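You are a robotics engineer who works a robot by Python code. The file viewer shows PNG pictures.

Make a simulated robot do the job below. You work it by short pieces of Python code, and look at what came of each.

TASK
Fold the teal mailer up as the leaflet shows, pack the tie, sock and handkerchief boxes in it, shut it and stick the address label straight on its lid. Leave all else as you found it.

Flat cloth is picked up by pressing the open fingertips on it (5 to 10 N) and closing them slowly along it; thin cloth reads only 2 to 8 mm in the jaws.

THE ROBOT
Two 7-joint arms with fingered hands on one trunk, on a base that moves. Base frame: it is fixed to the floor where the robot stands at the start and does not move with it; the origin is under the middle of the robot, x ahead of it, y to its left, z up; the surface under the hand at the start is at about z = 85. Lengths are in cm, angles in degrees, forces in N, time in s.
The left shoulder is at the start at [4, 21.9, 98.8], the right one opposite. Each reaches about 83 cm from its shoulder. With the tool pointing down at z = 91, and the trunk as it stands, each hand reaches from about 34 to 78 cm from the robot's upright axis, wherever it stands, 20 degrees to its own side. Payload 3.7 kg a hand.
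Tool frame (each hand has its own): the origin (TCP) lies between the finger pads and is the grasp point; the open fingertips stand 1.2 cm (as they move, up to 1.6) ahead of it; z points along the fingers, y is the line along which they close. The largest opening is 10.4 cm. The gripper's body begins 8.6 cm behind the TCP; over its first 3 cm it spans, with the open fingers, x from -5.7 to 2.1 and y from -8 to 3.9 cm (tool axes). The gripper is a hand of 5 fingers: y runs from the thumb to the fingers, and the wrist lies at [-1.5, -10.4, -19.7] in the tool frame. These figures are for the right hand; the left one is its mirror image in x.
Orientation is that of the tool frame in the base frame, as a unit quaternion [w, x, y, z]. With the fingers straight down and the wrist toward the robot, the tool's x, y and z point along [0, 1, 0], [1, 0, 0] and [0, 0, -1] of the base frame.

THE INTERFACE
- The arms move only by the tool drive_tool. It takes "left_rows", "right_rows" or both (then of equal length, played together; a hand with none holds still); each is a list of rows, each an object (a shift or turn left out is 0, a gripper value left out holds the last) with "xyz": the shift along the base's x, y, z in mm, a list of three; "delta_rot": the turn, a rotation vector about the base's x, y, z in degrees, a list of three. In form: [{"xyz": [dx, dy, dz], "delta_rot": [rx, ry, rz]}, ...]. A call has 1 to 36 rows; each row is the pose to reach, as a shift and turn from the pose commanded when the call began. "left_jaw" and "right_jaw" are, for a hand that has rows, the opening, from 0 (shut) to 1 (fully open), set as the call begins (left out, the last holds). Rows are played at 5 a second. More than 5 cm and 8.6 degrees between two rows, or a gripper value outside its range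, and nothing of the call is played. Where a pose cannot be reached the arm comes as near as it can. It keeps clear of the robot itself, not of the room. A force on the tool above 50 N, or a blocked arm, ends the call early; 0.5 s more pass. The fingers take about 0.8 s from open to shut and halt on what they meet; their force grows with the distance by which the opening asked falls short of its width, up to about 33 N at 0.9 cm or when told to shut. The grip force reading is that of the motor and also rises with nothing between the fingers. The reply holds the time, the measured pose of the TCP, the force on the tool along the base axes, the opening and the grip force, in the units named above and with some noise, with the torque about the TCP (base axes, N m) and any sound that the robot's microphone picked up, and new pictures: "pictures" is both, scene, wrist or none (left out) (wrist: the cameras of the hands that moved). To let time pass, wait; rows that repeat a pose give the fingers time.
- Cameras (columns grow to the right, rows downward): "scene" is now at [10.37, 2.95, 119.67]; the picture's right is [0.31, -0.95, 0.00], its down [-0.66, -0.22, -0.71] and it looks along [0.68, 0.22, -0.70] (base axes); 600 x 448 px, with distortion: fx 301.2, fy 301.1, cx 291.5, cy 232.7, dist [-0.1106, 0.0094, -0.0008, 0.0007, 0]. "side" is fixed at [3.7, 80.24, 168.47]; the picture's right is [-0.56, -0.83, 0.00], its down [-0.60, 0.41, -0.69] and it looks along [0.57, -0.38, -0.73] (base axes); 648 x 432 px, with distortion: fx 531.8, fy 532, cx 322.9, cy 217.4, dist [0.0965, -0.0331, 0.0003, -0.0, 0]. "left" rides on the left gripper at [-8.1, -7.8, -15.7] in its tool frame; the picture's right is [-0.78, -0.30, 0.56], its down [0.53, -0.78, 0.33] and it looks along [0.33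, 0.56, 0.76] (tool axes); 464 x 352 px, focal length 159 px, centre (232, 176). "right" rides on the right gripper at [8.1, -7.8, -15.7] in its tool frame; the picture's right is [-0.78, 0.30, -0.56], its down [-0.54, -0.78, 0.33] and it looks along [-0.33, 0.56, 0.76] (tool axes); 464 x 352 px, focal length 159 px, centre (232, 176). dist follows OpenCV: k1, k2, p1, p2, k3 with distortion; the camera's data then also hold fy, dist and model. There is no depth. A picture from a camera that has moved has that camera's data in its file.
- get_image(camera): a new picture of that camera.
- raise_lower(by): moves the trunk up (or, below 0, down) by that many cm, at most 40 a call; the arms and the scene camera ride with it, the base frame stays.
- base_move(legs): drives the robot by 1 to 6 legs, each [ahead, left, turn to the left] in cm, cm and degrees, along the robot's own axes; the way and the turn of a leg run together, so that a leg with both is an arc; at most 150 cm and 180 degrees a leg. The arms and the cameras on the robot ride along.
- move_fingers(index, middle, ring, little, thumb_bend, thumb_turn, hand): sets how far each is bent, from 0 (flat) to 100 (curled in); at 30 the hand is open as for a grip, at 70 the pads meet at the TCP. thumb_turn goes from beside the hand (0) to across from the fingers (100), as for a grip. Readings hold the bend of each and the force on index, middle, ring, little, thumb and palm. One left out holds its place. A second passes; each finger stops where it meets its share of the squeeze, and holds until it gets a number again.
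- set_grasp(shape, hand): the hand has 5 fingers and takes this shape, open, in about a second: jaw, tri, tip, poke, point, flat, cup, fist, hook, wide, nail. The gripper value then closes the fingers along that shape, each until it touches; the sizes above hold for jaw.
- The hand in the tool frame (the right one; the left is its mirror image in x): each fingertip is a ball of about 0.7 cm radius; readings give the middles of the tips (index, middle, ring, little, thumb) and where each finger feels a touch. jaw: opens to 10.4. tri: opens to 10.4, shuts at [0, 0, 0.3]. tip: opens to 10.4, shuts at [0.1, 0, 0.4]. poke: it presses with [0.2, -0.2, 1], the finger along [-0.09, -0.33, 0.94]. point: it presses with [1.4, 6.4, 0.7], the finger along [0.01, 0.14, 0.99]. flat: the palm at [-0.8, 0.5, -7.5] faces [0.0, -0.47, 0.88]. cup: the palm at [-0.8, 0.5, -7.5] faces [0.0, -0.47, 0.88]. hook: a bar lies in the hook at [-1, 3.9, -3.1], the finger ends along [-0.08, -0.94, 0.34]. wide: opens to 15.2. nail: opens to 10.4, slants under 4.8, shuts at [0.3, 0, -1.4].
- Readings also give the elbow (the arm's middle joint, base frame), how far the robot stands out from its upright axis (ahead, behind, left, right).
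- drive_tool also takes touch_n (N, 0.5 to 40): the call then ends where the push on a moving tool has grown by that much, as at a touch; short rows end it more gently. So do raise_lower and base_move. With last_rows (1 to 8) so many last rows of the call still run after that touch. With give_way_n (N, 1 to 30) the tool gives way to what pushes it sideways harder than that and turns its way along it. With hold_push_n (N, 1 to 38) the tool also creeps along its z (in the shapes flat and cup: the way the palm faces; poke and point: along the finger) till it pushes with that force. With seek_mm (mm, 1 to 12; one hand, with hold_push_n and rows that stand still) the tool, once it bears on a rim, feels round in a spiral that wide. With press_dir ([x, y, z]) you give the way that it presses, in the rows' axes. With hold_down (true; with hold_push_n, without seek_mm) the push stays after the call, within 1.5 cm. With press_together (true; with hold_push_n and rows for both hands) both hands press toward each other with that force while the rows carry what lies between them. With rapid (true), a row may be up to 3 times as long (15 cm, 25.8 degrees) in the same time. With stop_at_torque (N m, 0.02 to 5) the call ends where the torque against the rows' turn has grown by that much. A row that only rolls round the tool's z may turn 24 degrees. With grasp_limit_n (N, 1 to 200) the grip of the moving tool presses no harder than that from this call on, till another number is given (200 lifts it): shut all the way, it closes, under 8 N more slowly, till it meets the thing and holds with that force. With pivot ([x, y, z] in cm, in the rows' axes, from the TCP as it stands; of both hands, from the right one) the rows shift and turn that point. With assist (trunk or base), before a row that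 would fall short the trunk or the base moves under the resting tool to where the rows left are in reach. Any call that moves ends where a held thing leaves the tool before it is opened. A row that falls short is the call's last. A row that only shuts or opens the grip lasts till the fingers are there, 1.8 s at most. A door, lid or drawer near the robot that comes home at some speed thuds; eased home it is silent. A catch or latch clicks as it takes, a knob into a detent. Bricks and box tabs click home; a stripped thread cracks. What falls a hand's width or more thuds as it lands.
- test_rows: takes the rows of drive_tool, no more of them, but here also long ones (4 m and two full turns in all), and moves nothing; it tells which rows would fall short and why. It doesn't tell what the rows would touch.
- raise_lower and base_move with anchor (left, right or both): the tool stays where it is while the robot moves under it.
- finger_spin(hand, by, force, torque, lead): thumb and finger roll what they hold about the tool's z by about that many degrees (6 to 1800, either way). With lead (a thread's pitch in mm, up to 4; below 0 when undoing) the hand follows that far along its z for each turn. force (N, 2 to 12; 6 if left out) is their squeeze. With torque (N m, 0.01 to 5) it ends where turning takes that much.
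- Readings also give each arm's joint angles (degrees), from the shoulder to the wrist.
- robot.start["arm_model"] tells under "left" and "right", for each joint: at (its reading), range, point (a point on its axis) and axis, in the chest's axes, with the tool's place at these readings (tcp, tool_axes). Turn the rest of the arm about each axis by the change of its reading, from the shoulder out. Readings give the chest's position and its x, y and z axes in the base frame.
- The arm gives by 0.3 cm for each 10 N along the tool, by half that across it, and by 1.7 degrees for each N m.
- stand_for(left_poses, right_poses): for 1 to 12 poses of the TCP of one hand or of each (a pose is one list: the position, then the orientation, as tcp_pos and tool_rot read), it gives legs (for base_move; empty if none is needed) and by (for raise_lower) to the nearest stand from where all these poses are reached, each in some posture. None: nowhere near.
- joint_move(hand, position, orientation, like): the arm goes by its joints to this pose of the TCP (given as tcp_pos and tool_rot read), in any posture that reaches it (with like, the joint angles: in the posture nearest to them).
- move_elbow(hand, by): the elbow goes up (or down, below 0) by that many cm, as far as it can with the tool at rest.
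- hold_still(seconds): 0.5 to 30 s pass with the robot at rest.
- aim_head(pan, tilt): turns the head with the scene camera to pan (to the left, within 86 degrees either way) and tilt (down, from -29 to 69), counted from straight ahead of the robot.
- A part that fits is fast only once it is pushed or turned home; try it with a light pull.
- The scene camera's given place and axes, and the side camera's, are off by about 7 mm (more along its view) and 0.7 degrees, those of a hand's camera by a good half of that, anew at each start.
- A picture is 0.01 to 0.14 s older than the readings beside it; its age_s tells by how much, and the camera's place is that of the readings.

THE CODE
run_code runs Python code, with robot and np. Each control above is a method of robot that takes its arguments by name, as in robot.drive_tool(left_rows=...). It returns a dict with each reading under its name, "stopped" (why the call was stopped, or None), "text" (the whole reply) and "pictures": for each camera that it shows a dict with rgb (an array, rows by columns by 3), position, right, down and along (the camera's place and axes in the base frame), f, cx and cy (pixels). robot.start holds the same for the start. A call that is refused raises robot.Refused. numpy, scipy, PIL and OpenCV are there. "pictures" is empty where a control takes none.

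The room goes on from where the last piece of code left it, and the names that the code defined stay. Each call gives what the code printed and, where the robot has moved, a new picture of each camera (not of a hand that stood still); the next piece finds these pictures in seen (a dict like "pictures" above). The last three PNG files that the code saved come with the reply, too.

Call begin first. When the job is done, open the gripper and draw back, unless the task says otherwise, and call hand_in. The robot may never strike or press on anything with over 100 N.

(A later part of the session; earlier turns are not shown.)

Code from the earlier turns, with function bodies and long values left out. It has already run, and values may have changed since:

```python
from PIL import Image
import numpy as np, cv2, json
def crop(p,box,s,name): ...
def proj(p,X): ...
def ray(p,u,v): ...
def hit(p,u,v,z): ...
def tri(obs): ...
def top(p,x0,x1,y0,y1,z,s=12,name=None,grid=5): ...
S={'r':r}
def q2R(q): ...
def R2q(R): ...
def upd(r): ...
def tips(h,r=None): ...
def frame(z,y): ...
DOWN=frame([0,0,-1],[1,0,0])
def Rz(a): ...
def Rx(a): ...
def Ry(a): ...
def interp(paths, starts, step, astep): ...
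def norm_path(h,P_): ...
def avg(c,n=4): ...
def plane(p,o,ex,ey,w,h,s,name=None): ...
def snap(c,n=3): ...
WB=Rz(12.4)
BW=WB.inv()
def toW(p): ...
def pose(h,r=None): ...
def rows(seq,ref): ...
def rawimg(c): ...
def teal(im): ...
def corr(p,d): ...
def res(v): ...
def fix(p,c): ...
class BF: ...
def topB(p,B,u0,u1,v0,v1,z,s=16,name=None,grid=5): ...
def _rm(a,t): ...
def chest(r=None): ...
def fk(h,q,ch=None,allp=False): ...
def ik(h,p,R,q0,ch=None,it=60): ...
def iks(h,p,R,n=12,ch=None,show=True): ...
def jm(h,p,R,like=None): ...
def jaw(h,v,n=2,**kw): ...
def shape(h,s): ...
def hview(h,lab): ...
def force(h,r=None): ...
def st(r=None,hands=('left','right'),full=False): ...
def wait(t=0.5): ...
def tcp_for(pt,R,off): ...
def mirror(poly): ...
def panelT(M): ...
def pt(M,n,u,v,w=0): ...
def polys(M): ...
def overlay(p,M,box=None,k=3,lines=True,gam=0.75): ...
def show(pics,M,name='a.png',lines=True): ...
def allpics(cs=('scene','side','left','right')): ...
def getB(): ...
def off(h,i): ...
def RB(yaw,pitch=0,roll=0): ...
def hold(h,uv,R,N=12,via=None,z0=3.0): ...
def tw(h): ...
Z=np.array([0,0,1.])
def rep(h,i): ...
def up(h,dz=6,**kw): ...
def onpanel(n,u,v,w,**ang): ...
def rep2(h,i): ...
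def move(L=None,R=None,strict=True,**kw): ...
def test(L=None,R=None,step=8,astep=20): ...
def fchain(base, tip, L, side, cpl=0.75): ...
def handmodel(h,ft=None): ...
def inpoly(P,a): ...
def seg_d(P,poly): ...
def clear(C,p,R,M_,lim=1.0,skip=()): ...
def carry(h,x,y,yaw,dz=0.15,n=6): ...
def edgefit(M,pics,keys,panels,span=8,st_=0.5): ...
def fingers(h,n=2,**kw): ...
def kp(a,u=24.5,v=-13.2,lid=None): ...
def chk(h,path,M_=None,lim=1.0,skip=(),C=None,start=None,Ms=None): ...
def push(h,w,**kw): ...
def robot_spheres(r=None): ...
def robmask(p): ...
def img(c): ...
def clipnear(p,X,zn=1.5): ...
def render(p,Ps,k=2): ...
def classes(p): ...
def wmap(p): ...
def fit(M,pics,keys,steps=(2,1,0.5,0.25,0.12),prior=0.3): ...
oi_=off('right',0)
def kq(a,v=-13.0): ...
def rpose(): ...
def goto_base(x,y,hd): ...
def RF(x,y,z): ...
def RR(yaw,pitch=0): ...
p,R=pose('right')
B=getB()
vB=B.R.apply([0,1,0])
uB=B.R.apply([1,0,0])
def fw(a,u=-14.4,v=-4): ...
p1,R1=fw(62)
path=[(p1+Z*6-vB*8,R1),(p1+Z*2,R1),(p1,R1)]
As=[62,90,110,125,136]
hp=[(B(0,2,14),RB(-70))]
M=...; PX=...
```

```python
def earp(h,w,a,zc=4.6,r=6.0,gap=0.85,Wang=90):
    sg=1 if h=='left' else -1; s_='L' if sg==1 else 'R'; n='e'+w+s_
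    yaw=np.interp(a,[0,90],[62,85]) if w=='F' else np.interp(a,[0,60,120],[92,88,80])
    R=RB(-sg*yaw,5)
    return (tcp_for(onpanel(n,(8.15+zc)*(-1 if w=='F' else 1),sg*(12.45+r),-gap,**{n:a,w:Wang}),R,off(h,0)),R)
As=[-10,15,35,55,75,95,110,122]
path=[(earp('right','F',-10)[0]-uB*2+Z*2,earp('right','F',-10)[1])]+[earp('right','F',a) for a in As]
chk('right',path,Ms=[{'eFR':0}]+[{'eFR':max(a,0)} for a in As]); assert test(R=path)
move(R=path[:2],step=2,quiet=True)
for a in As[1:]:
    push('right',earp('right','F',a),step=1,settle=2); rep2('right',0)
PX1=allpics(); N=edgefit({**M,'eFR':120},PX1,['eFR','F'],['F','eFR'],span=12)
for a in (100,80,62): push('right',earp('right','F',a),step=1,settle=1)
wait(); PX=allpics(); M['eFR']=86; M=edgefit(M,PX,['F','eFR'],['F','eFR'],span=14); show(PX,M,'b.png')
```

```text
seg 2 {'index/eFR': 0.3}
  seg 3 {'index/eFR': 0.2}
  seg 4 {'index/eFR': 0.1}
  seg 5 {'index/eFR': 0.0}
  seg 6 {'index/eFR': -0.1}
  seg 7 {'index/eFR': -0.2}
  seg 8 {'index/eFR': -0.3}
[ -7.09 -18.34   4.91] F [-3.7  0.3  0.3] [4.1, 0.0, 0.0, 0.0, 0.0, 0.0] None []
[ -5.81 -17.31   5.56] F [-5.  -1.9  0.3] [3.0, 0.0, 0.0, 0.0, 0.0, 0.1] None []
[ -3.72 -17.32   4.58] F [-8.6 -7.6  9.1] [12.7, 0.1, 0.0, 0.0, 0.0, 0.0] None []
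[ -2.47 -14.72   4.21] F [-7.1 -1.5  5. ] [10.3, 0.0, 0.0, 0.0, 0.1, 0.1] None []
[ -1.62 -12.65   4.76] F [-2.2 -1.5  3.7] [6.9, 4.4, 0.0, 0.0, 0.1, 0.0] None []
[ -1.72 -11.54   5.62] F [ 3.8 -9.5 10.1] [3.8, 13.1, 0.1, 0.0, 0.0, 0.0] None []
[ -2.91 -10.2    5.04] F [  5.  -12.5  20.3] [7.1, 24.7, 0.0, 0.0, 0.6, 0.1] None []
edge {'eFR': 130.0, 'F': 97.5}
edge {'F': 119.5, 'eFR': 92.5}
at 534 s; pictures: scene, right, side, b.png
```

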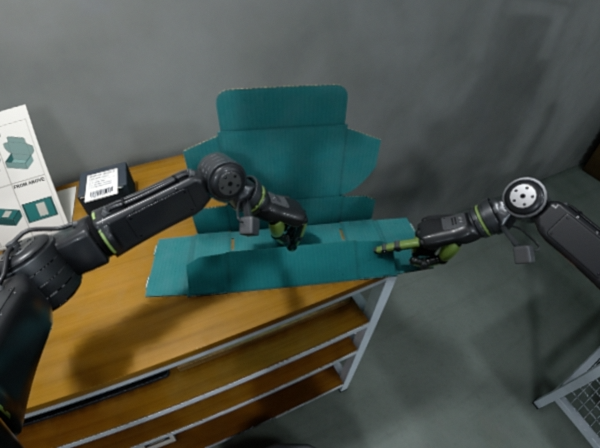

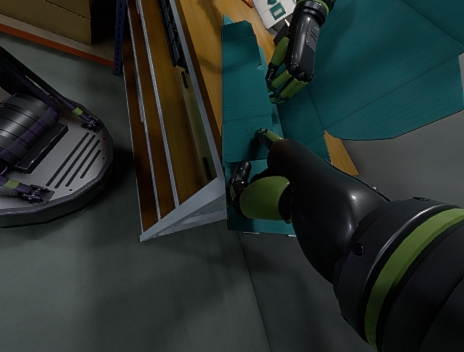

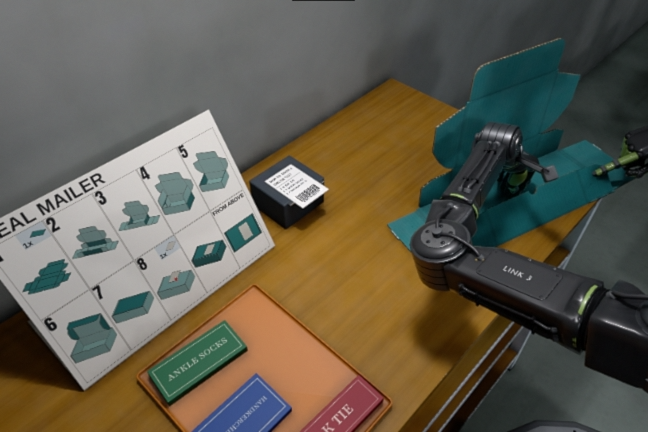

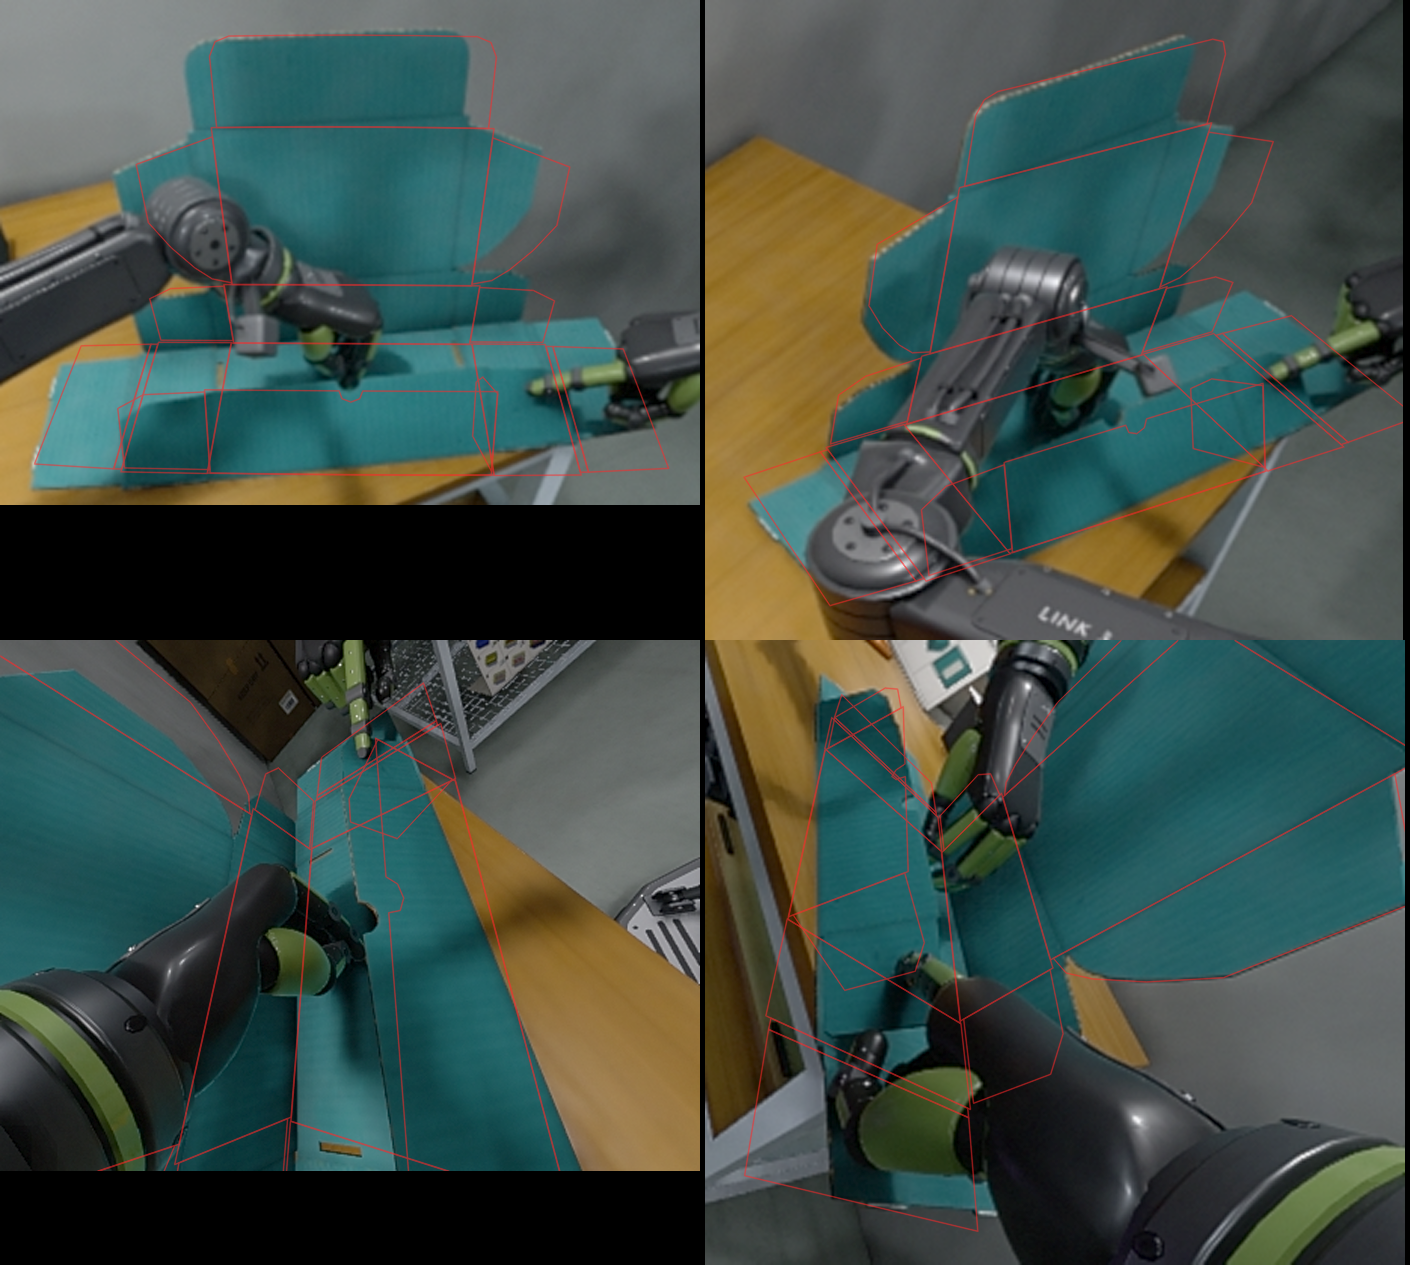

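```python
show(PX1,M,'a.png',lines=False)
p,R=pose('right'); move(R=[(p+Z*3-uB*4,R),(p+Z*5-uB*10-vB*3,R)],step=1,quiet=True)
PX=allpics(); M.update(F=110,eFR=0,yaw=-18); M=fit(M,PX,['x','y','yaw','F','eFR','K','lid']); M=edgefit(M,PX,['F','eFR','eFL'],['F','eFR','eFL'],span=14); show(PX,M,'b.png')
```

```text
{'x': 48.9, 'y': -12.8, 'yaw': -17.0, 'F': 109.0, 'eFR': -5.0, 'K': 89.5, 'lid': -2.0}
edge {'F': 105.5, 'eFR': 0.5, 'eFL': -1.5}
at 537 s; pictures: scene, right, side, a.png, b.png
```

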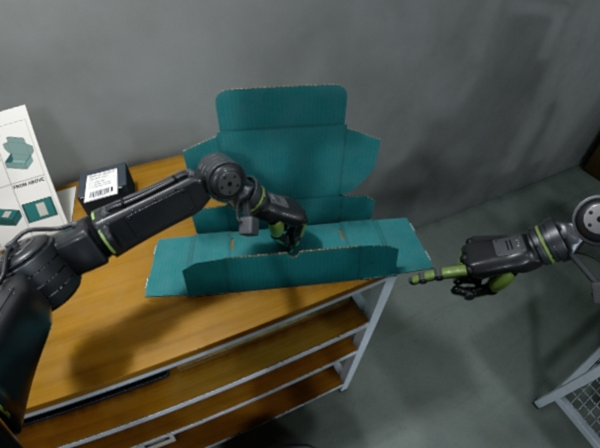

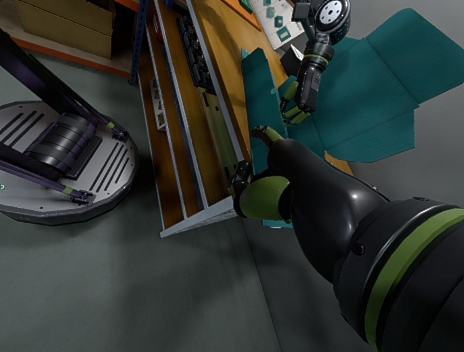

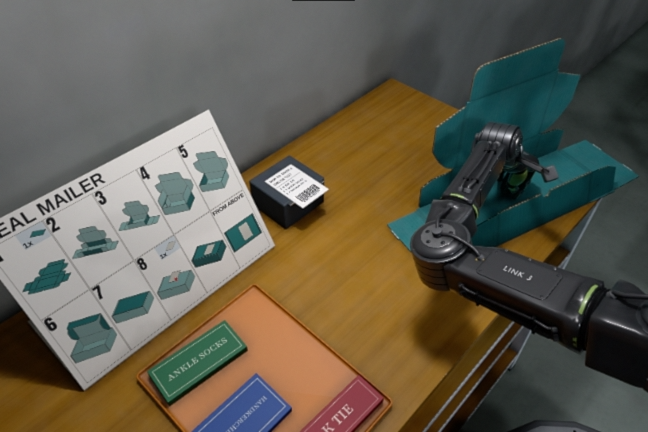

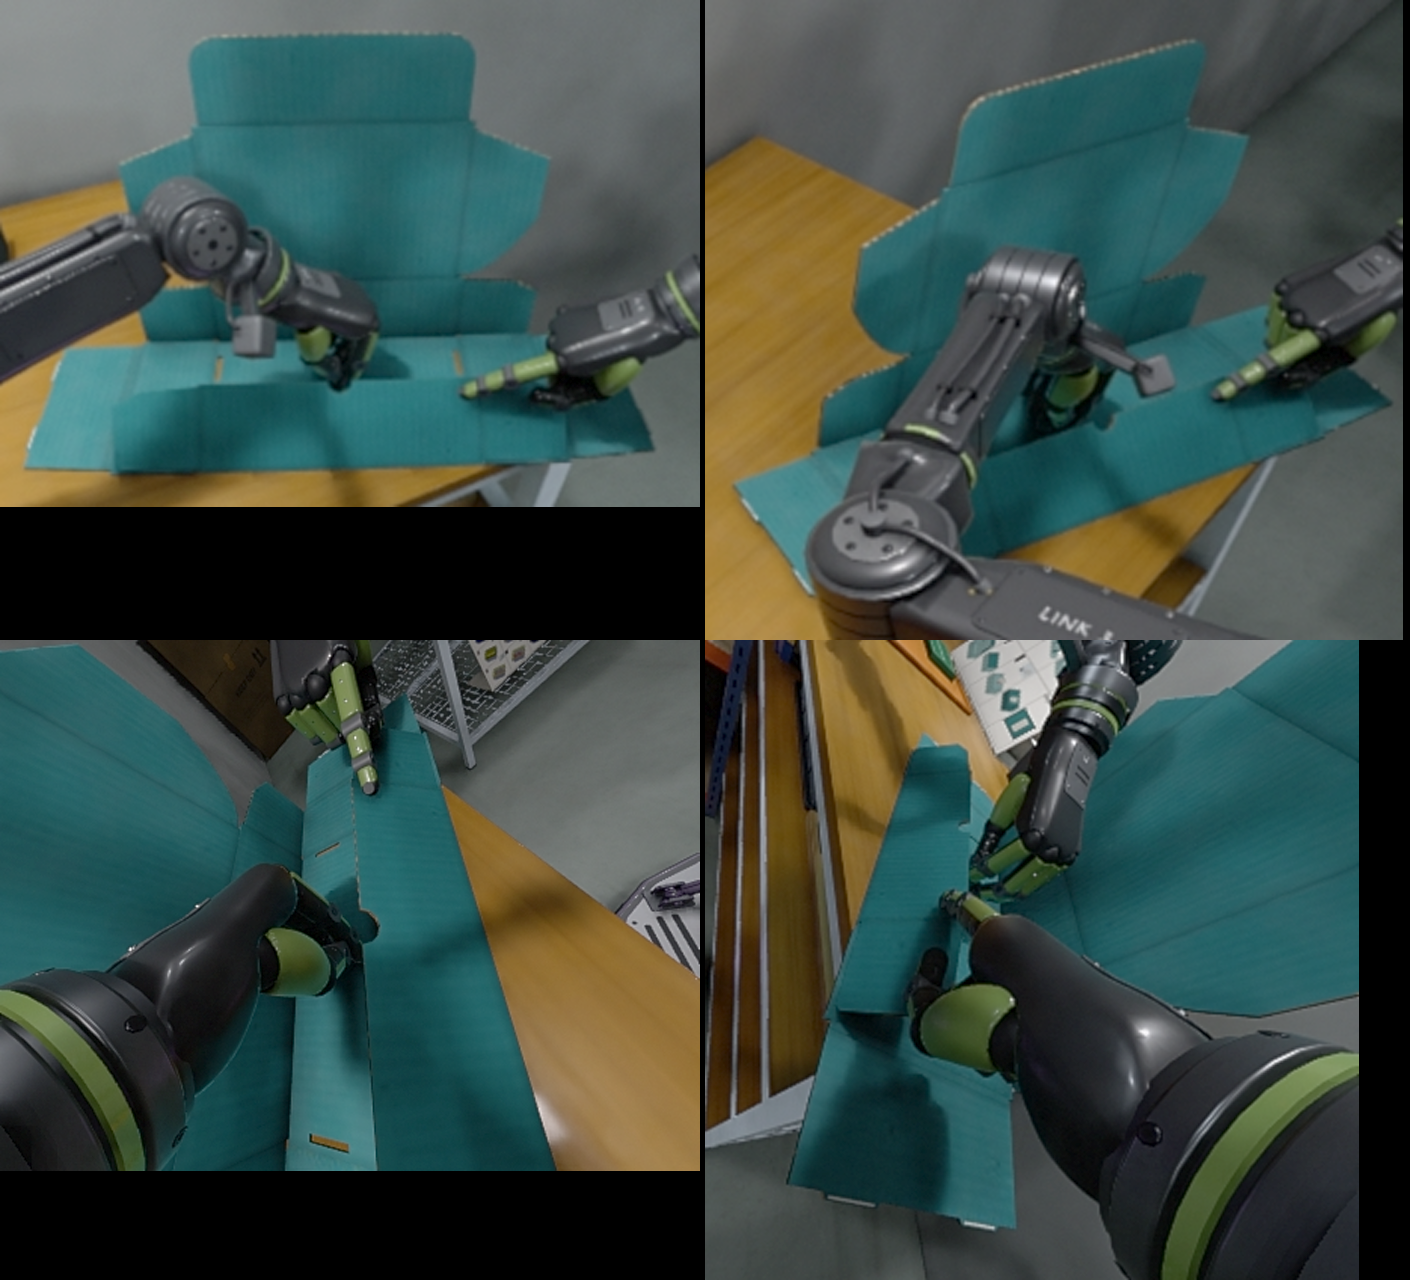

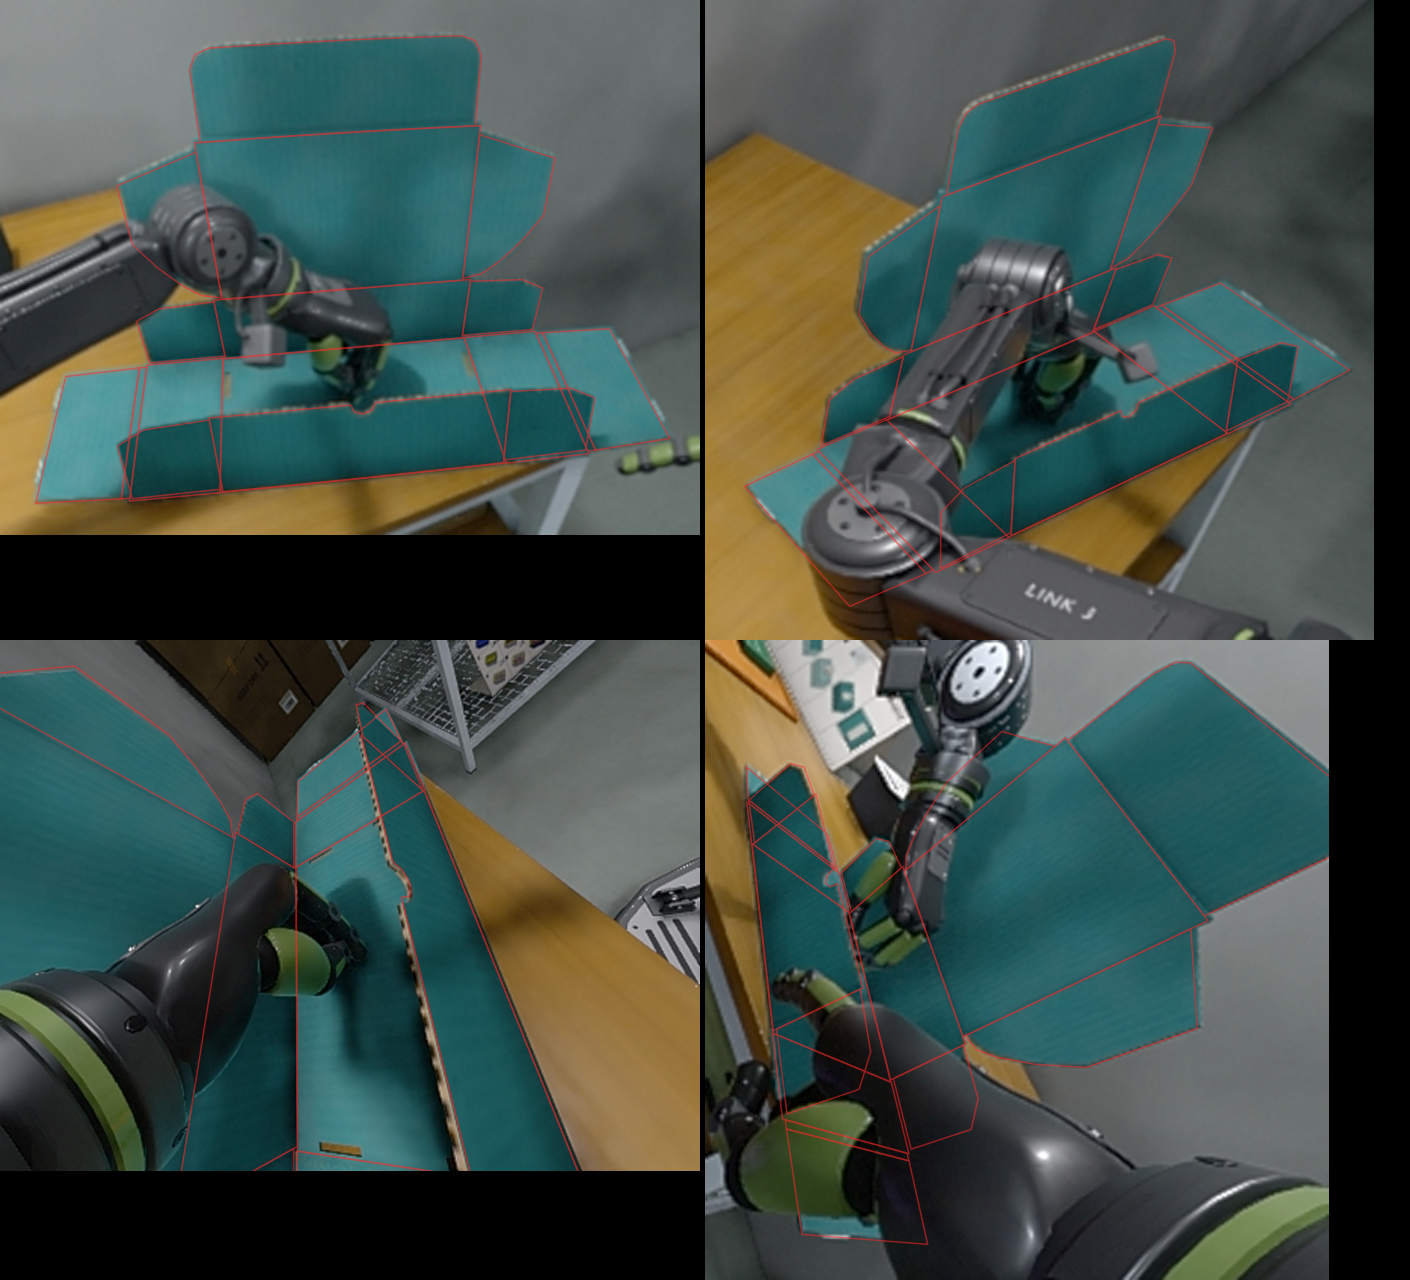

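```python
B=getB(); vB=B.R.apply([0,1,0]); uB=B.R.apply([1,0,0]); M.update(eFR=0,eFL=0)
def fmag(h): return max(np.linalg.norm(force(h)),max(S['r'][h+'_finger forces']))
def guarded(h,ws,lim,i=0,step=1,settle=2,verbose=True):
    for w in ws:
        push(h,w,step=step,settle=settle)
        if verbose: rep2(h,i)
        if fmag(h)>lim: print('GUARD',fmag(h)); return False
    return True
def fin(a,u=-14.4,v=-10.5):
    R=RB(100,0); return (tcp_for(onpanel('F',u,v,0.85,F=a),R,oi_),R)
p,R=pose('right'); p1,R1=fin(118)
path=[(p+Z*6,R),(p1+Z*8,R1),(p1,R1)]
chk('right',path,lim=1.2); As=[118,100,85,70,58]
chk('right',[fin(a) for a in As],start=(p1,R1),Ms=[{'F':min(a,105)} for a in As])
if test(R=path+[fin(a) for a in As]):
    move(R=path,step=2,quiet=True)
    guarded('right',[fin(a) for a in As[1:]],7)
    PX=allpics(); N=edgefit({**M,'F':60},PX,['F'],['F','eFL','eFR'],span=12)
    for a in (80,100): push('right',fin(a),step=1,settle=1)
    wait(); PX=allpics(); M['F']=88; M=edgefit(M,PX,['F'],['F','eFL','eFR'],span=12); show(PX,M,'b.png')
```

```text
seg 2 {'index/F': 0.8, 'index/eFR': 1.2}
  seg 1 {'index/F': -0.1, 'index/eFR': 0.4, 'thumb/eFR': 0.7}
  seg 2 {'index/F': -0.0, 'index/eFR': 0.5, 'thumb/eFR': 0.7}
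  seg 3 {'index/F': -0.0, 'index/eFR': 0.8, 'thumb/eFR': 0.9}
  seg 4 {'index/F': -0.0, 'thumb/eFR': 1.0}
[ -6.2  -10.48   6.08] F [-0.1 -0.5 -0.1] [0.2, 0.0, 0.0, 0.0, 0.1, 0.1] None []
[ -7.86 -10.38   6.62] F [1.1 0.5 0.2] [1.1, 0.0, 0.0, 0.0, 0.0, 0.1] None []
[ -9.41 -10.29   6.38] F [1.6 0.4 0.3] [0.7, 0.1, 0.1, 0.1, 0.0, 0.0] None []
[ -9.85 -10.24   5.82] F [ 0.3 -0.2  0.8] [1.0, 0.0, 0.0, 0.1, 0.0, 0.0] None []
edge {'F': 62.5}
edge {'F': 70.5}
at 549 s; pictures: scene, right, side, b.png
```

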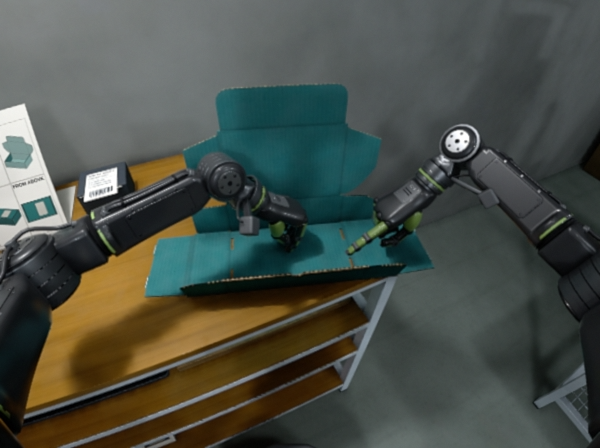

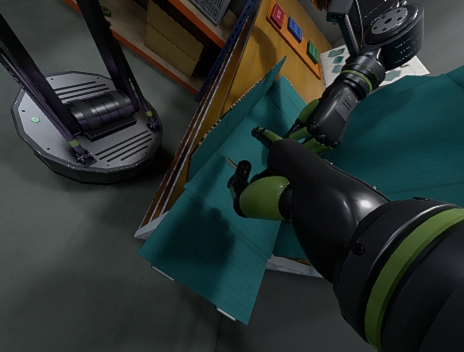

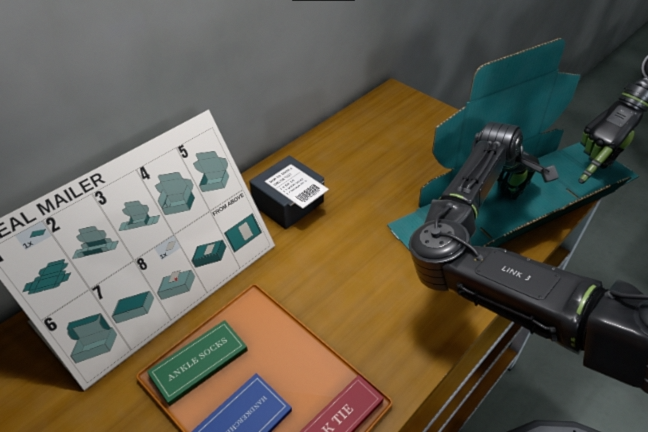

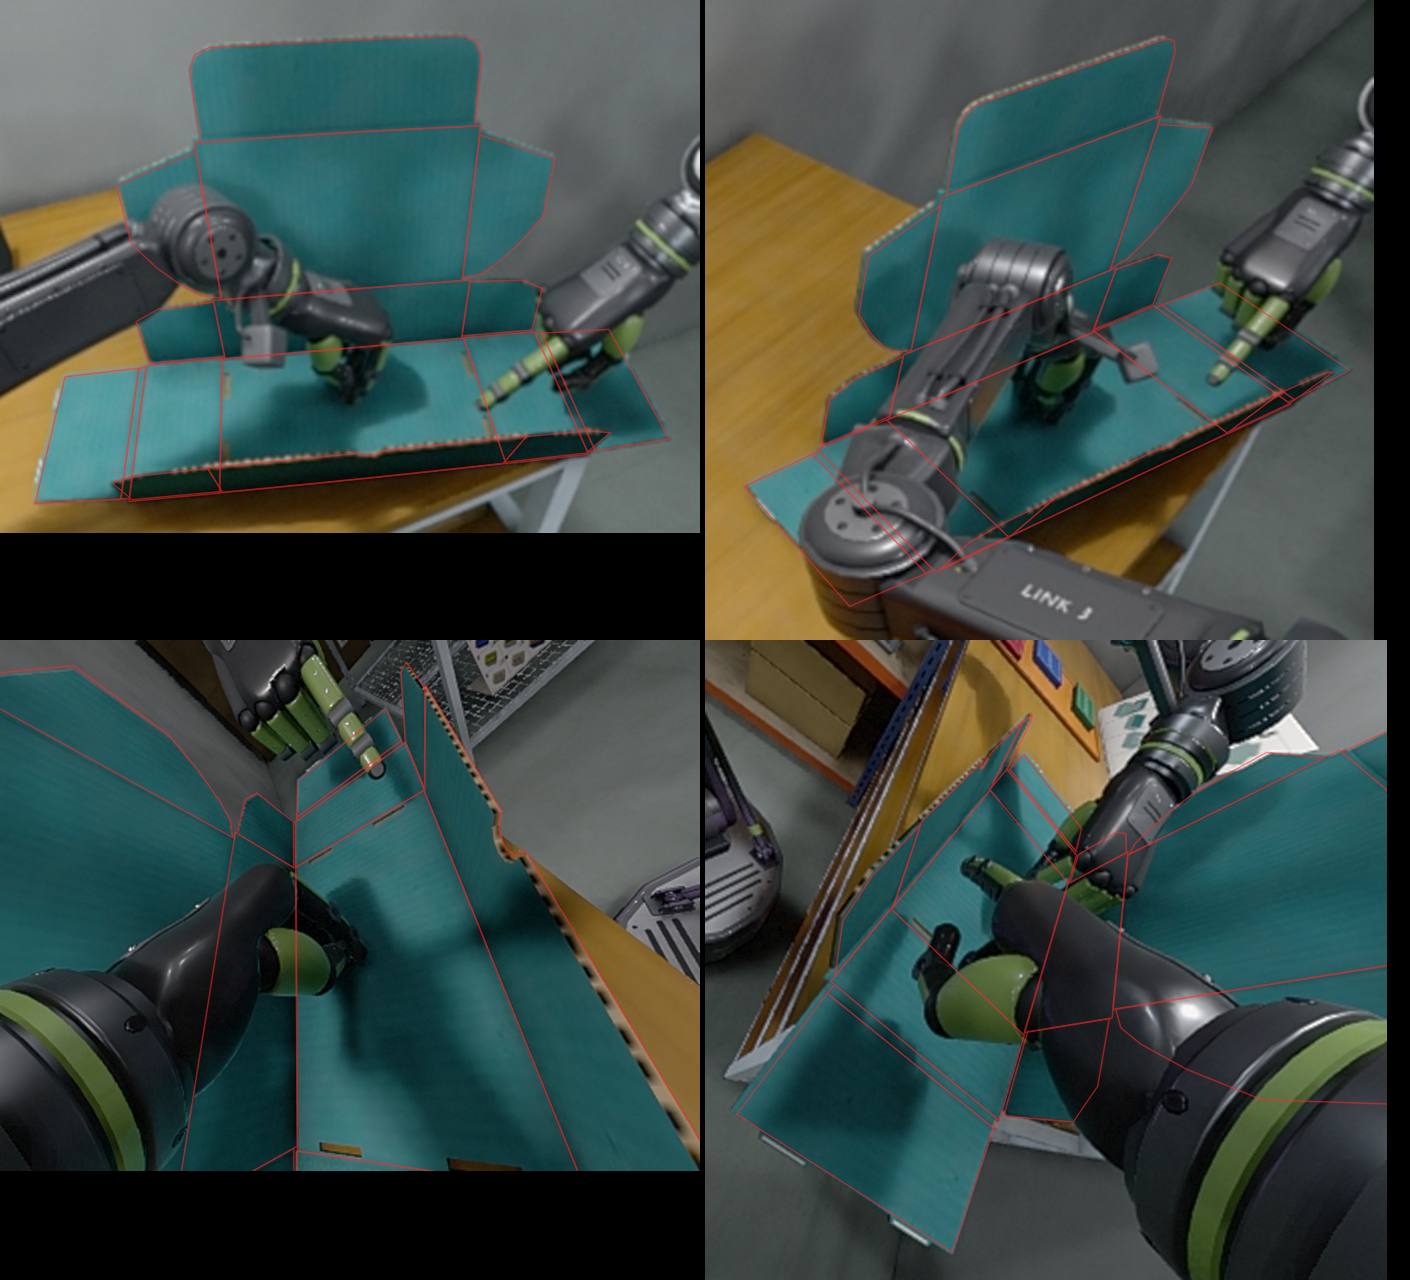

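```python
p,R=pose('right'); p1,R1=fw(52,v=-5)
path=[(p+Z*7,R),(p1+Z*9-vB*4,R1),(p1-uB*1,R1)]
chk('right',path,lim=1.2); As=[70,90,105,116,124]
assert test(R=path+[fw(a,v=-5) for a in As])
move(R=path,step=2,quiet=True)
guarded('right',[fw(a,v=-5) for a in As],7)
PX=allpics(); N=edgefit({**M,'F':120},PX,['F'],['F','eFL','eFR'],span=12)
for a in (100,80,62): push('right',fw(a,v=-5),step=1,settle=1)
wait(); PX=allpics(); M['F']=85; M=edgefit(M,PX,['F'],['F','eFL','eFR'],span=12)
# close look at the right side from low down
Rv=RB(90,25); pv=B(5,-27,0)+Z*5
path=[(pose('right')[0]-uB*3-vB*12+Z*6,RB(70,15)),(B(4,-30,9),Rv)]
chk('right',path,lim=2); assert test(R=path); move(R=path,quiet=True)
PX=allpics(); M=fit(M,PX,['x','y','yaw','oR','sR','oL','sL']); show(PX,M,'b.png')
Image.fromarray(overlay(avg('right',3),M,box=(40,60,280,300),k=5,lines=False,gam=0.55)).save('a.png')
```

```text
[-11.2   -4.9    5.68] F [-0.3  0.4 -0.1] [0.2, 0.0, 0.0, 0.1, 0.0, 0.0] None []
[-8.6  -4.61  6.74] F [-1.1 -0.1  0. ] [1.5, 0.0, 0.0, 0.0, 0.0, 0.1] None []
[-6.48 -5.32  7.39] F [-2.2 -0.2  0. ] [2.6, 0.1, 0.0, 0.1, 0.0, 0.0] None []
[-5.14 -4.99  7.06] F [-2.7  0.1  0.9] [2.1, 0.0, 0.1, 0.0, 0.0, 0.0] None []
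[-4.5  -4.97  6.6 ] F [-3.3  0.3  1.3] [3.2, 0.0, 0.1, 0.1, 0.1, 0.0] None []
edge {'F': 126.0}
edge {'F': 87.5}
right hand would fall short: row 6 (row 6: the arm is stretched; short by 3.3 cm and 3.0 degrees; no clear posture reaches the last pose from here; it does with the base 10.0 cm ahead and 0.0 to the left; it does with the tool turned by [-2.0, -27.0, -13.0] degrees about the base axes; with assist the robot looks for a place from which the rows are in reach)
right fingertips at the last pose, as now bent (base frame): [[51.6, -24.4, 100.3], [52.8, -35.3, 98.9], [54.3, -35.9, 99.3], [55.5, -36.1, 99.6], [50.7, -30.9, 98.0]]
Traceback (most recent call last):
  File "code55", line 14, in <module>
    chk('right',path,lim=2); assert test(R=path); move(R=path,quiet=True)
                                    ~~~~^^^^^^^^
AssertionError
at 565 s; pictures: scene, right, side
```

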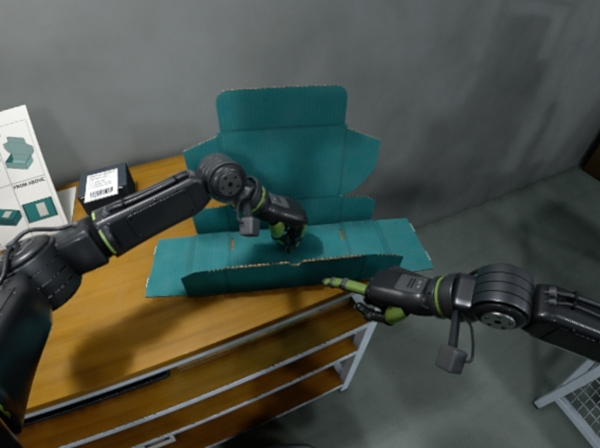

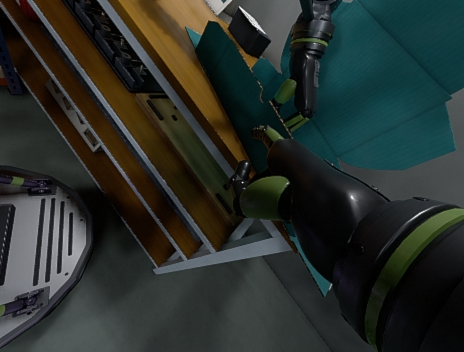

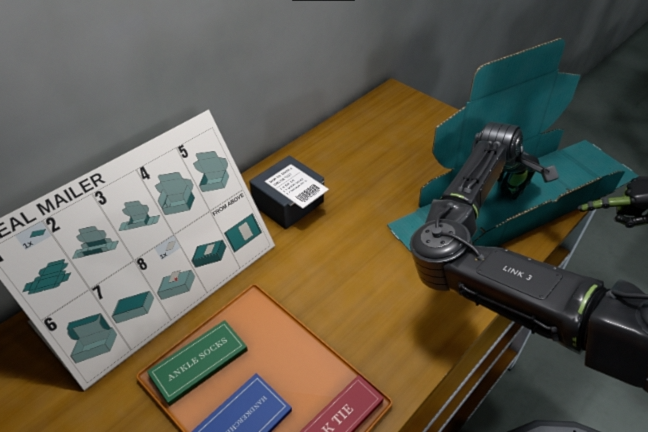

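```python
def earp(h,w,a,zc=2.6,r=6.3,gap=0.85,Wang=None,pitch=-8):
    sg=1 if h=='left' else -1; s_='L' if sg==1 else 'R'; n='e'+w+s_
    yaw=np.interp(a,[0,90],[55,80]) if w=='F' else np.interp(a,[0,60,120],[92,88,80])
    R=RB(-sg*yaw,pitch)
    return (tcp_for(onpanel(n,(8.15+zc)*(-1 if w=='F' else 1),sg*(12.45+r),-gap,**{n:a,w:Wang or M[w]}),R,off(h,0)),R)
As=[-10,0,8,16,24]
w0=earp('right','F',-10); path=[(w0[0]-uB*2+Z*2,w0[1])]+[earp('right','F',a) for a in As]
chk('right',path,Ms=[{'eFR':0}]+[{'eFR':max(a,0)} for a in As]); assert test(R=path)
move(R=path[:2],step=2,quiet=True)
guarded('right',path[2:],2.5,step=0.5,settle=3)
PX=allpics(); M=edgefit({**M,'eFR':10},PX,['F','eFR'],['F','eFR'],span=14); show(PX,M,'b.png')
Image.fromarray(overlay(avg('right',3),M,box=(140,60,320,260),k=6,lines=False,gam=0.55)).save('a.png')
```

```text
seg 2 {'index/eFR': -0.1}
  seg 3 {'index/eFR': -0.1}
  seg 4 {'index/eFR': -0.1}
  seg 5 {'index/eFR': -0.1}
[ -9.17 -18.7    2.65] F [-0.2  0.  -0.2] [0.0, 0.0, 0.1, 0.0, 0.0, 0.0] None []
[ -7.93 -18.25   3.33] F [-0.8 -0.2 -0.1] [0.7, 0.1, 0.0, 0.1, 0.0, 0.0] None []
[ -6.92 -19.15   2.95] F [-0.6 -0.2  0. ] [0.9, 0.0, 0.1, 0.0, 0.1, 0.0] None []
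[ -7.16 -17.54   3.53] F [-0.6 -0.4  0.2] [0.6, 0.0, 0.1, 0.0, 0.0, 0.0] None []
edge {'F': 89.5, 'eFR': 6.5}
at 576 s; pictures: scene, right, side, b.png, a.png
```

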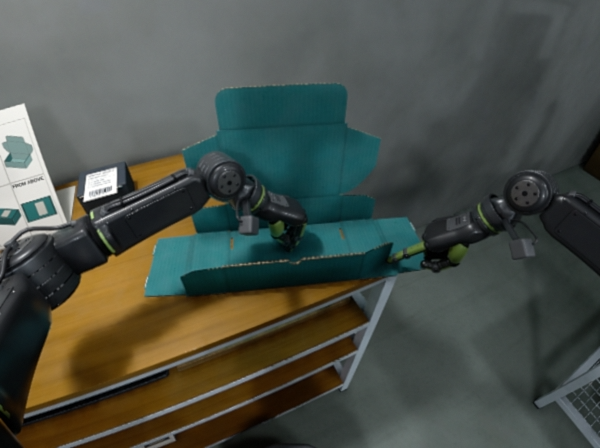

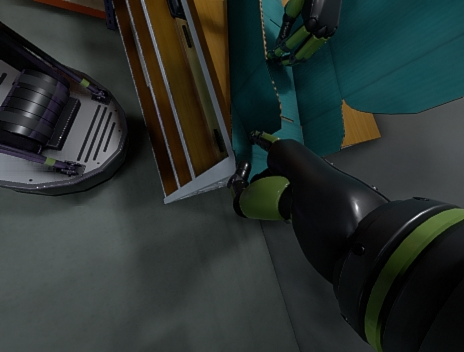

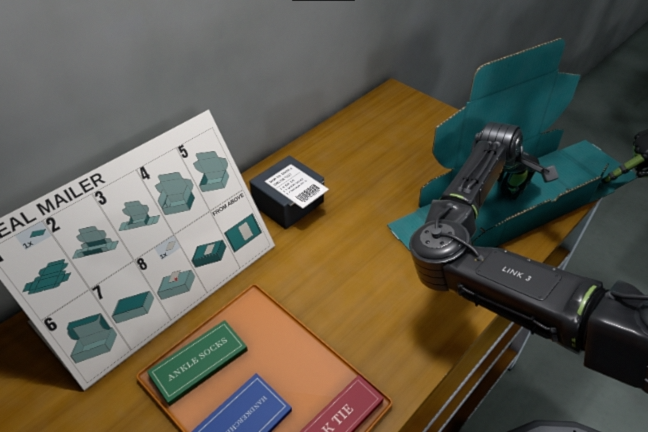

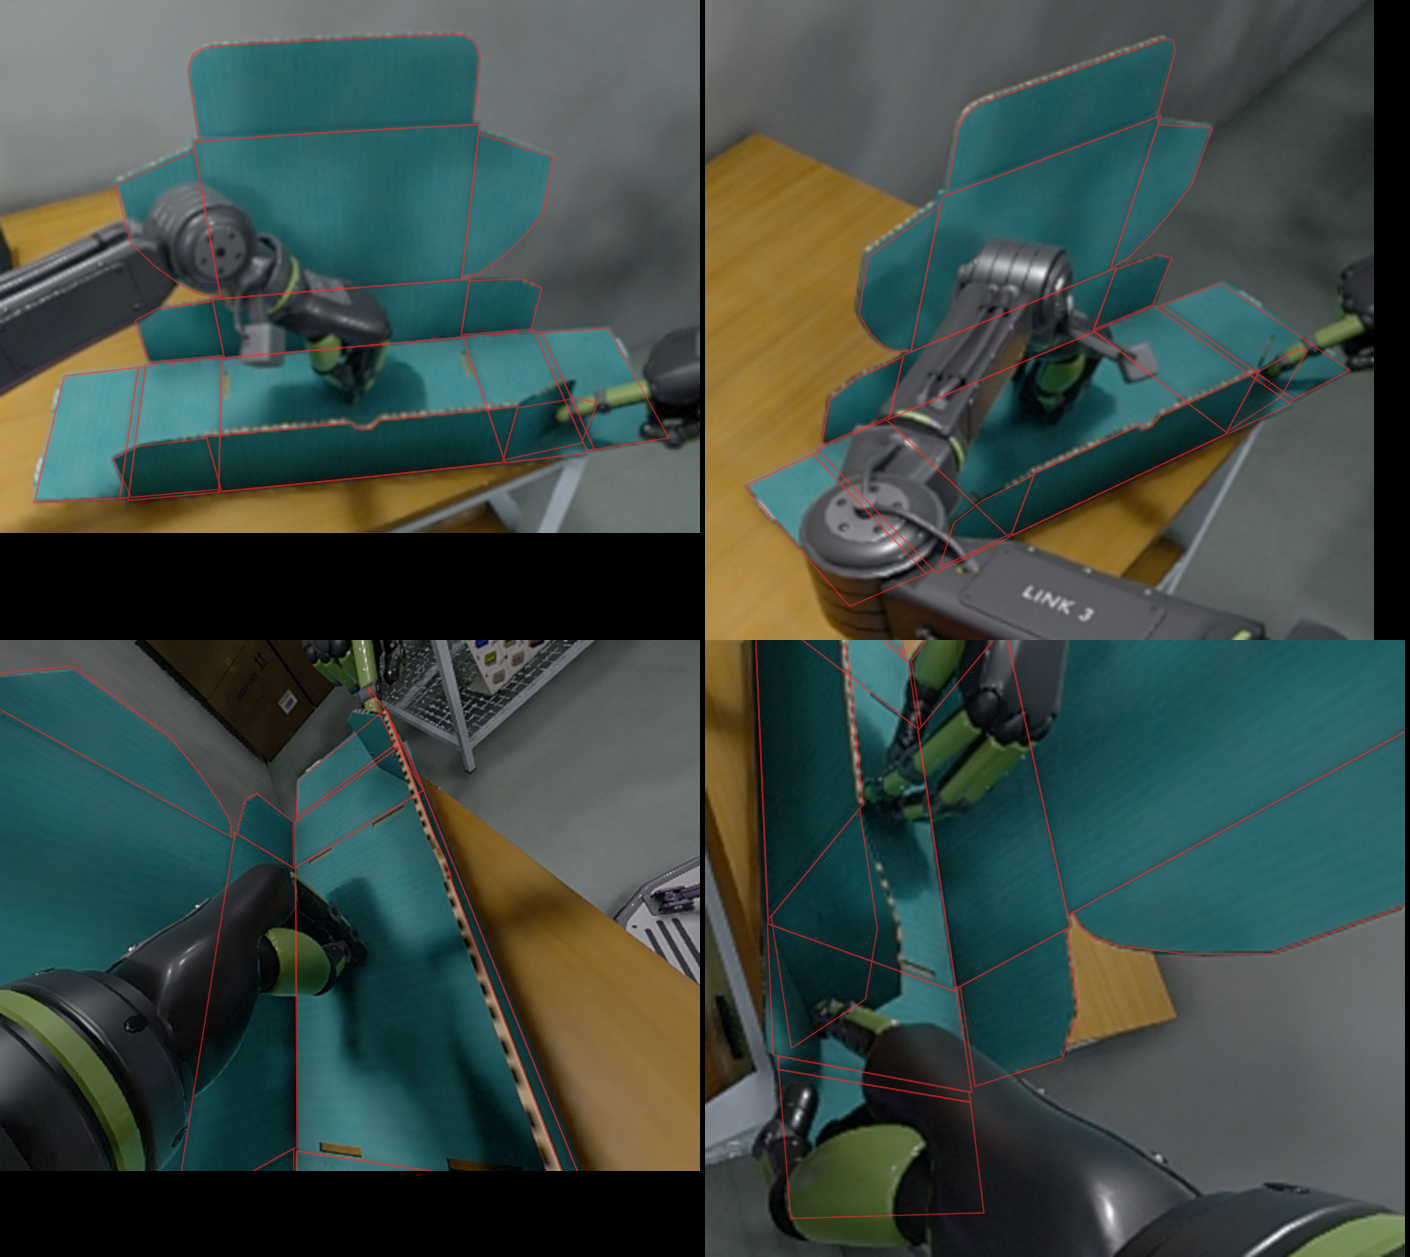

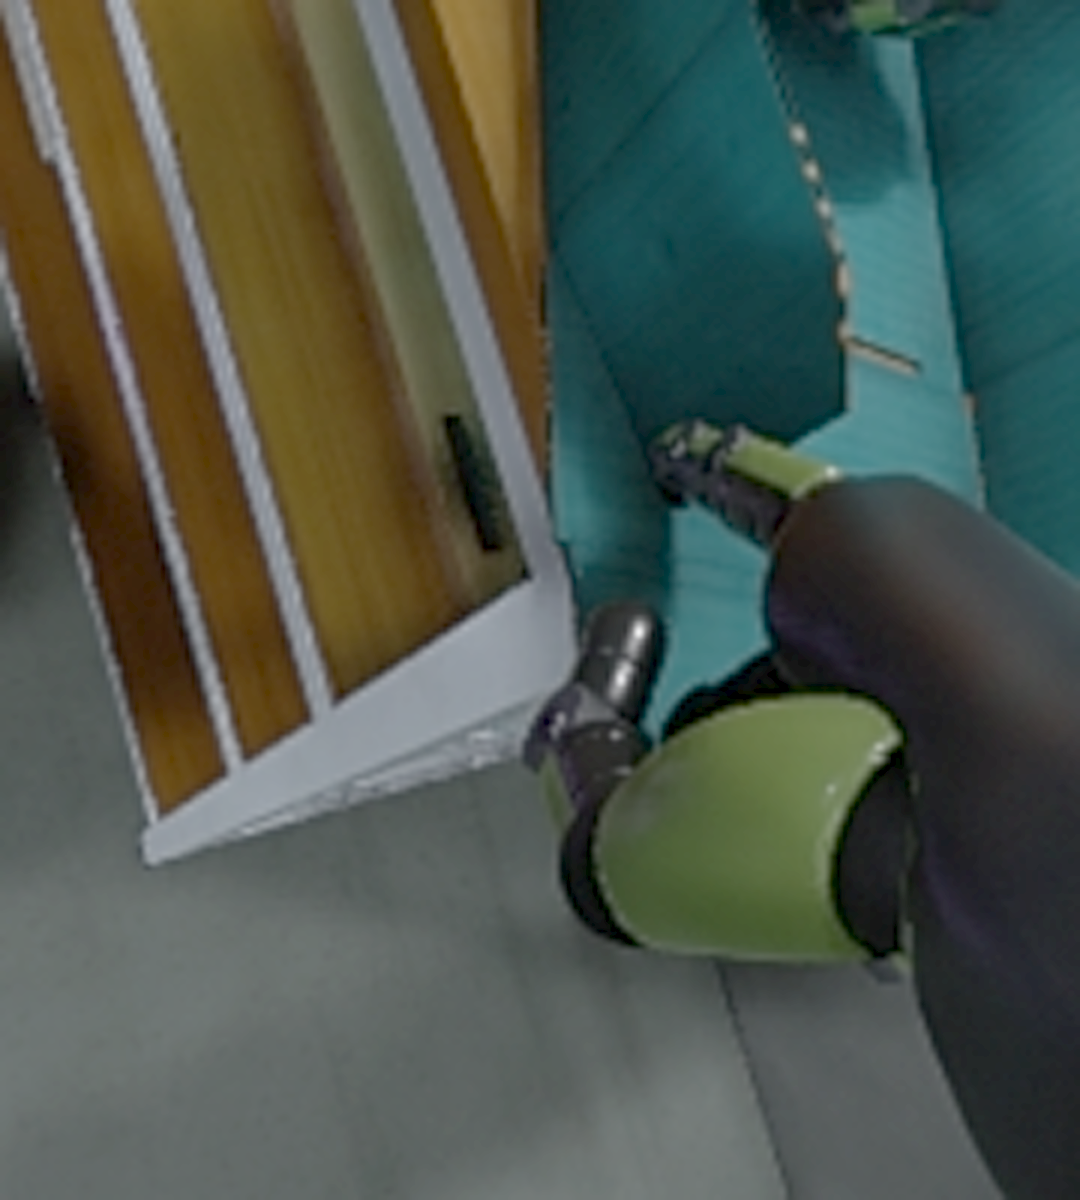

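```python
CMD={'left':None,'right':None}
def upd(r,keep=False):
    S['r']=r
    if not keep: CMD['left']=CMD['right']=None
    return r
def wait(t=0.5): return upd(robot.hold_still(seconds=t),True)
def shape(h,s): return upd(robot.set_grasp(shape=s,hand=h),True)
def jaw(h,v,n=2,**kw): return upd(robot.drive_tool(**{h+'_rows':[{'xyz':[0,0,0]}]*n,h+'_jaw':float(v)},**kw),True)
def fingers(h,n=2,**kw):
    for i in range(n): r=upd(robot.move_fingers(hand=h,**kw),True)
    print(r[h+'_fingertips'],r[h+'_bend']); return r
def sync(*hs):
    wait(1.0)
    for h in hs: CMD[h]=pose(h)
def cpose(h):
    if CMD[h] is None: sync(h)
    return CMD[h]
def _move(L=None,R=None,step=3,astep=7,quiet=False,settle=2,full=False,**kw):
    paths={}
    if L is not None: paths['left']=norm_path('left',L)
    if R is not None: paths['right']=norm_path('right',R)
    ref={h:cpose(h) for h in paths}
    seq=interp(paths,ref,step,astep)
    for h in seq: seq[h]+= [seq[h][-1]]*settle
    n=len(next(iter(seq.values())))
    if 'press_dir' in kw: kw['press_dir']=WB.apply(np.array(kw['press_dir'],float)).tolist()
    for i in range(0,n,36):
        a={h+'_rows':rows(seq[h][i:i+36],ref[h]) for h in paths}
        r=upd(robot.drive_tool(**a,**kw),True)
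        ref={h:seq[h][min(i+35,n-1)] for h in paths}
        bad=bool(r['stopped']) or 'out of reach' in r['text']
        for h in paths: CMD[h]=None if (bad or 'hold_push_n' in kw or 'give_way_n' in kw) else ref[h]
        if bad: break
    if not quiet: st(r,tuple(paths),full)
    return r
def err(h):
    if CMD[h] is None: return None
    return (pose(h)[0]-CMD[h][0]).round(2),round(np.degrees((pose(h)[1]*CMD[h][1].inv()).magnitude()),1)
sync('right')
As=[30,45,60,75,90,102,112,122]
path=[earp('right','F',a,Wang=89) for a in As]
chk('right',path,Ms=[{'eFR':a} for a in As],skip=('eFR',)); assert test(R=path)
for w in path:
    ok=guarded('right',[w],3.5,step=0.7,settle=3); print('    ',err('right'))
    if not ok: break
PX=allpics(); N=edgefit({**M,'eFR':120},PX,['eFR','F'],['F','eFR'],span=14); show(PX,N,'b.png')
```

```text
[ -6.82 -18.48   2.03] F [-0.1 -0.1 -0.3] [0.5, 0.1, 0.0, 0.1, 0.0, 0.1] None []
     (array([ 0.07,  0.27, -0.01]), np.float64(0.3))
[ -5.46 -18.76   1.41] F [-0.3 -0.3  0. ] [0.4, 0.0, 0.0, 0.0, 0.0, 0.0] None []
     (array([0.09, 0.  , 0.02]), np.float64(0.4))
[ -5.16 -15.95   2.77] F [-0.4 -0.9  0.1] [0.8, 0.0, 0.0, 0.1, 0.1, 0.0] None []
     (array([-0.07,  0.12,  0.09]), np.float64(0.6))
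[ -3.36 -15.74   1.88] F [-0.3 -0.5 -0. ] [0.4, 0.0, 0.0, 0.0, 0.0, 0.1] None []
     (array([0.04, 0.04, 0.12]), np.float64(0.2))
[ -2.07 -13.92   2.15] F [ 0.1 -0.7  0. ] [0.6, 0.1, 0.0, 0.1, 0.1, 0.1] None []
     (array([-0.  , -0.05, -0.02]), np.float64(0.6))
[ -2.61 -12.99   1.69] F [-0.  -0.4 -0.1] [0.6, 0.1, 0.1, 0.0, 0.0, 0.0] None []
     (array([0.05, 0.16, 0.01]), np.float64(0.6))
[ -3.43 -10.94   2.45] F [ 0.6 -0.7  0. ] [0.7, 0.0, 0.0, 0.0, 0.1, 0.0] None []
     (array([ 0.08,  0.06, -0.03]), np.float64(0.6))
[ -2.78 -11.39   1.23] F [ 0.3 -0.4 -0. ] [0.5, 0.1, 0.0, 0.0, 0.1, 0.0] None []
     (array([0.08, 0.1 , 0.03]), np.float64(0.6))
edge {'eFR': 133.0, 'F': 79.0}
at 592 s; pictures: scene, right, side, b.png
```

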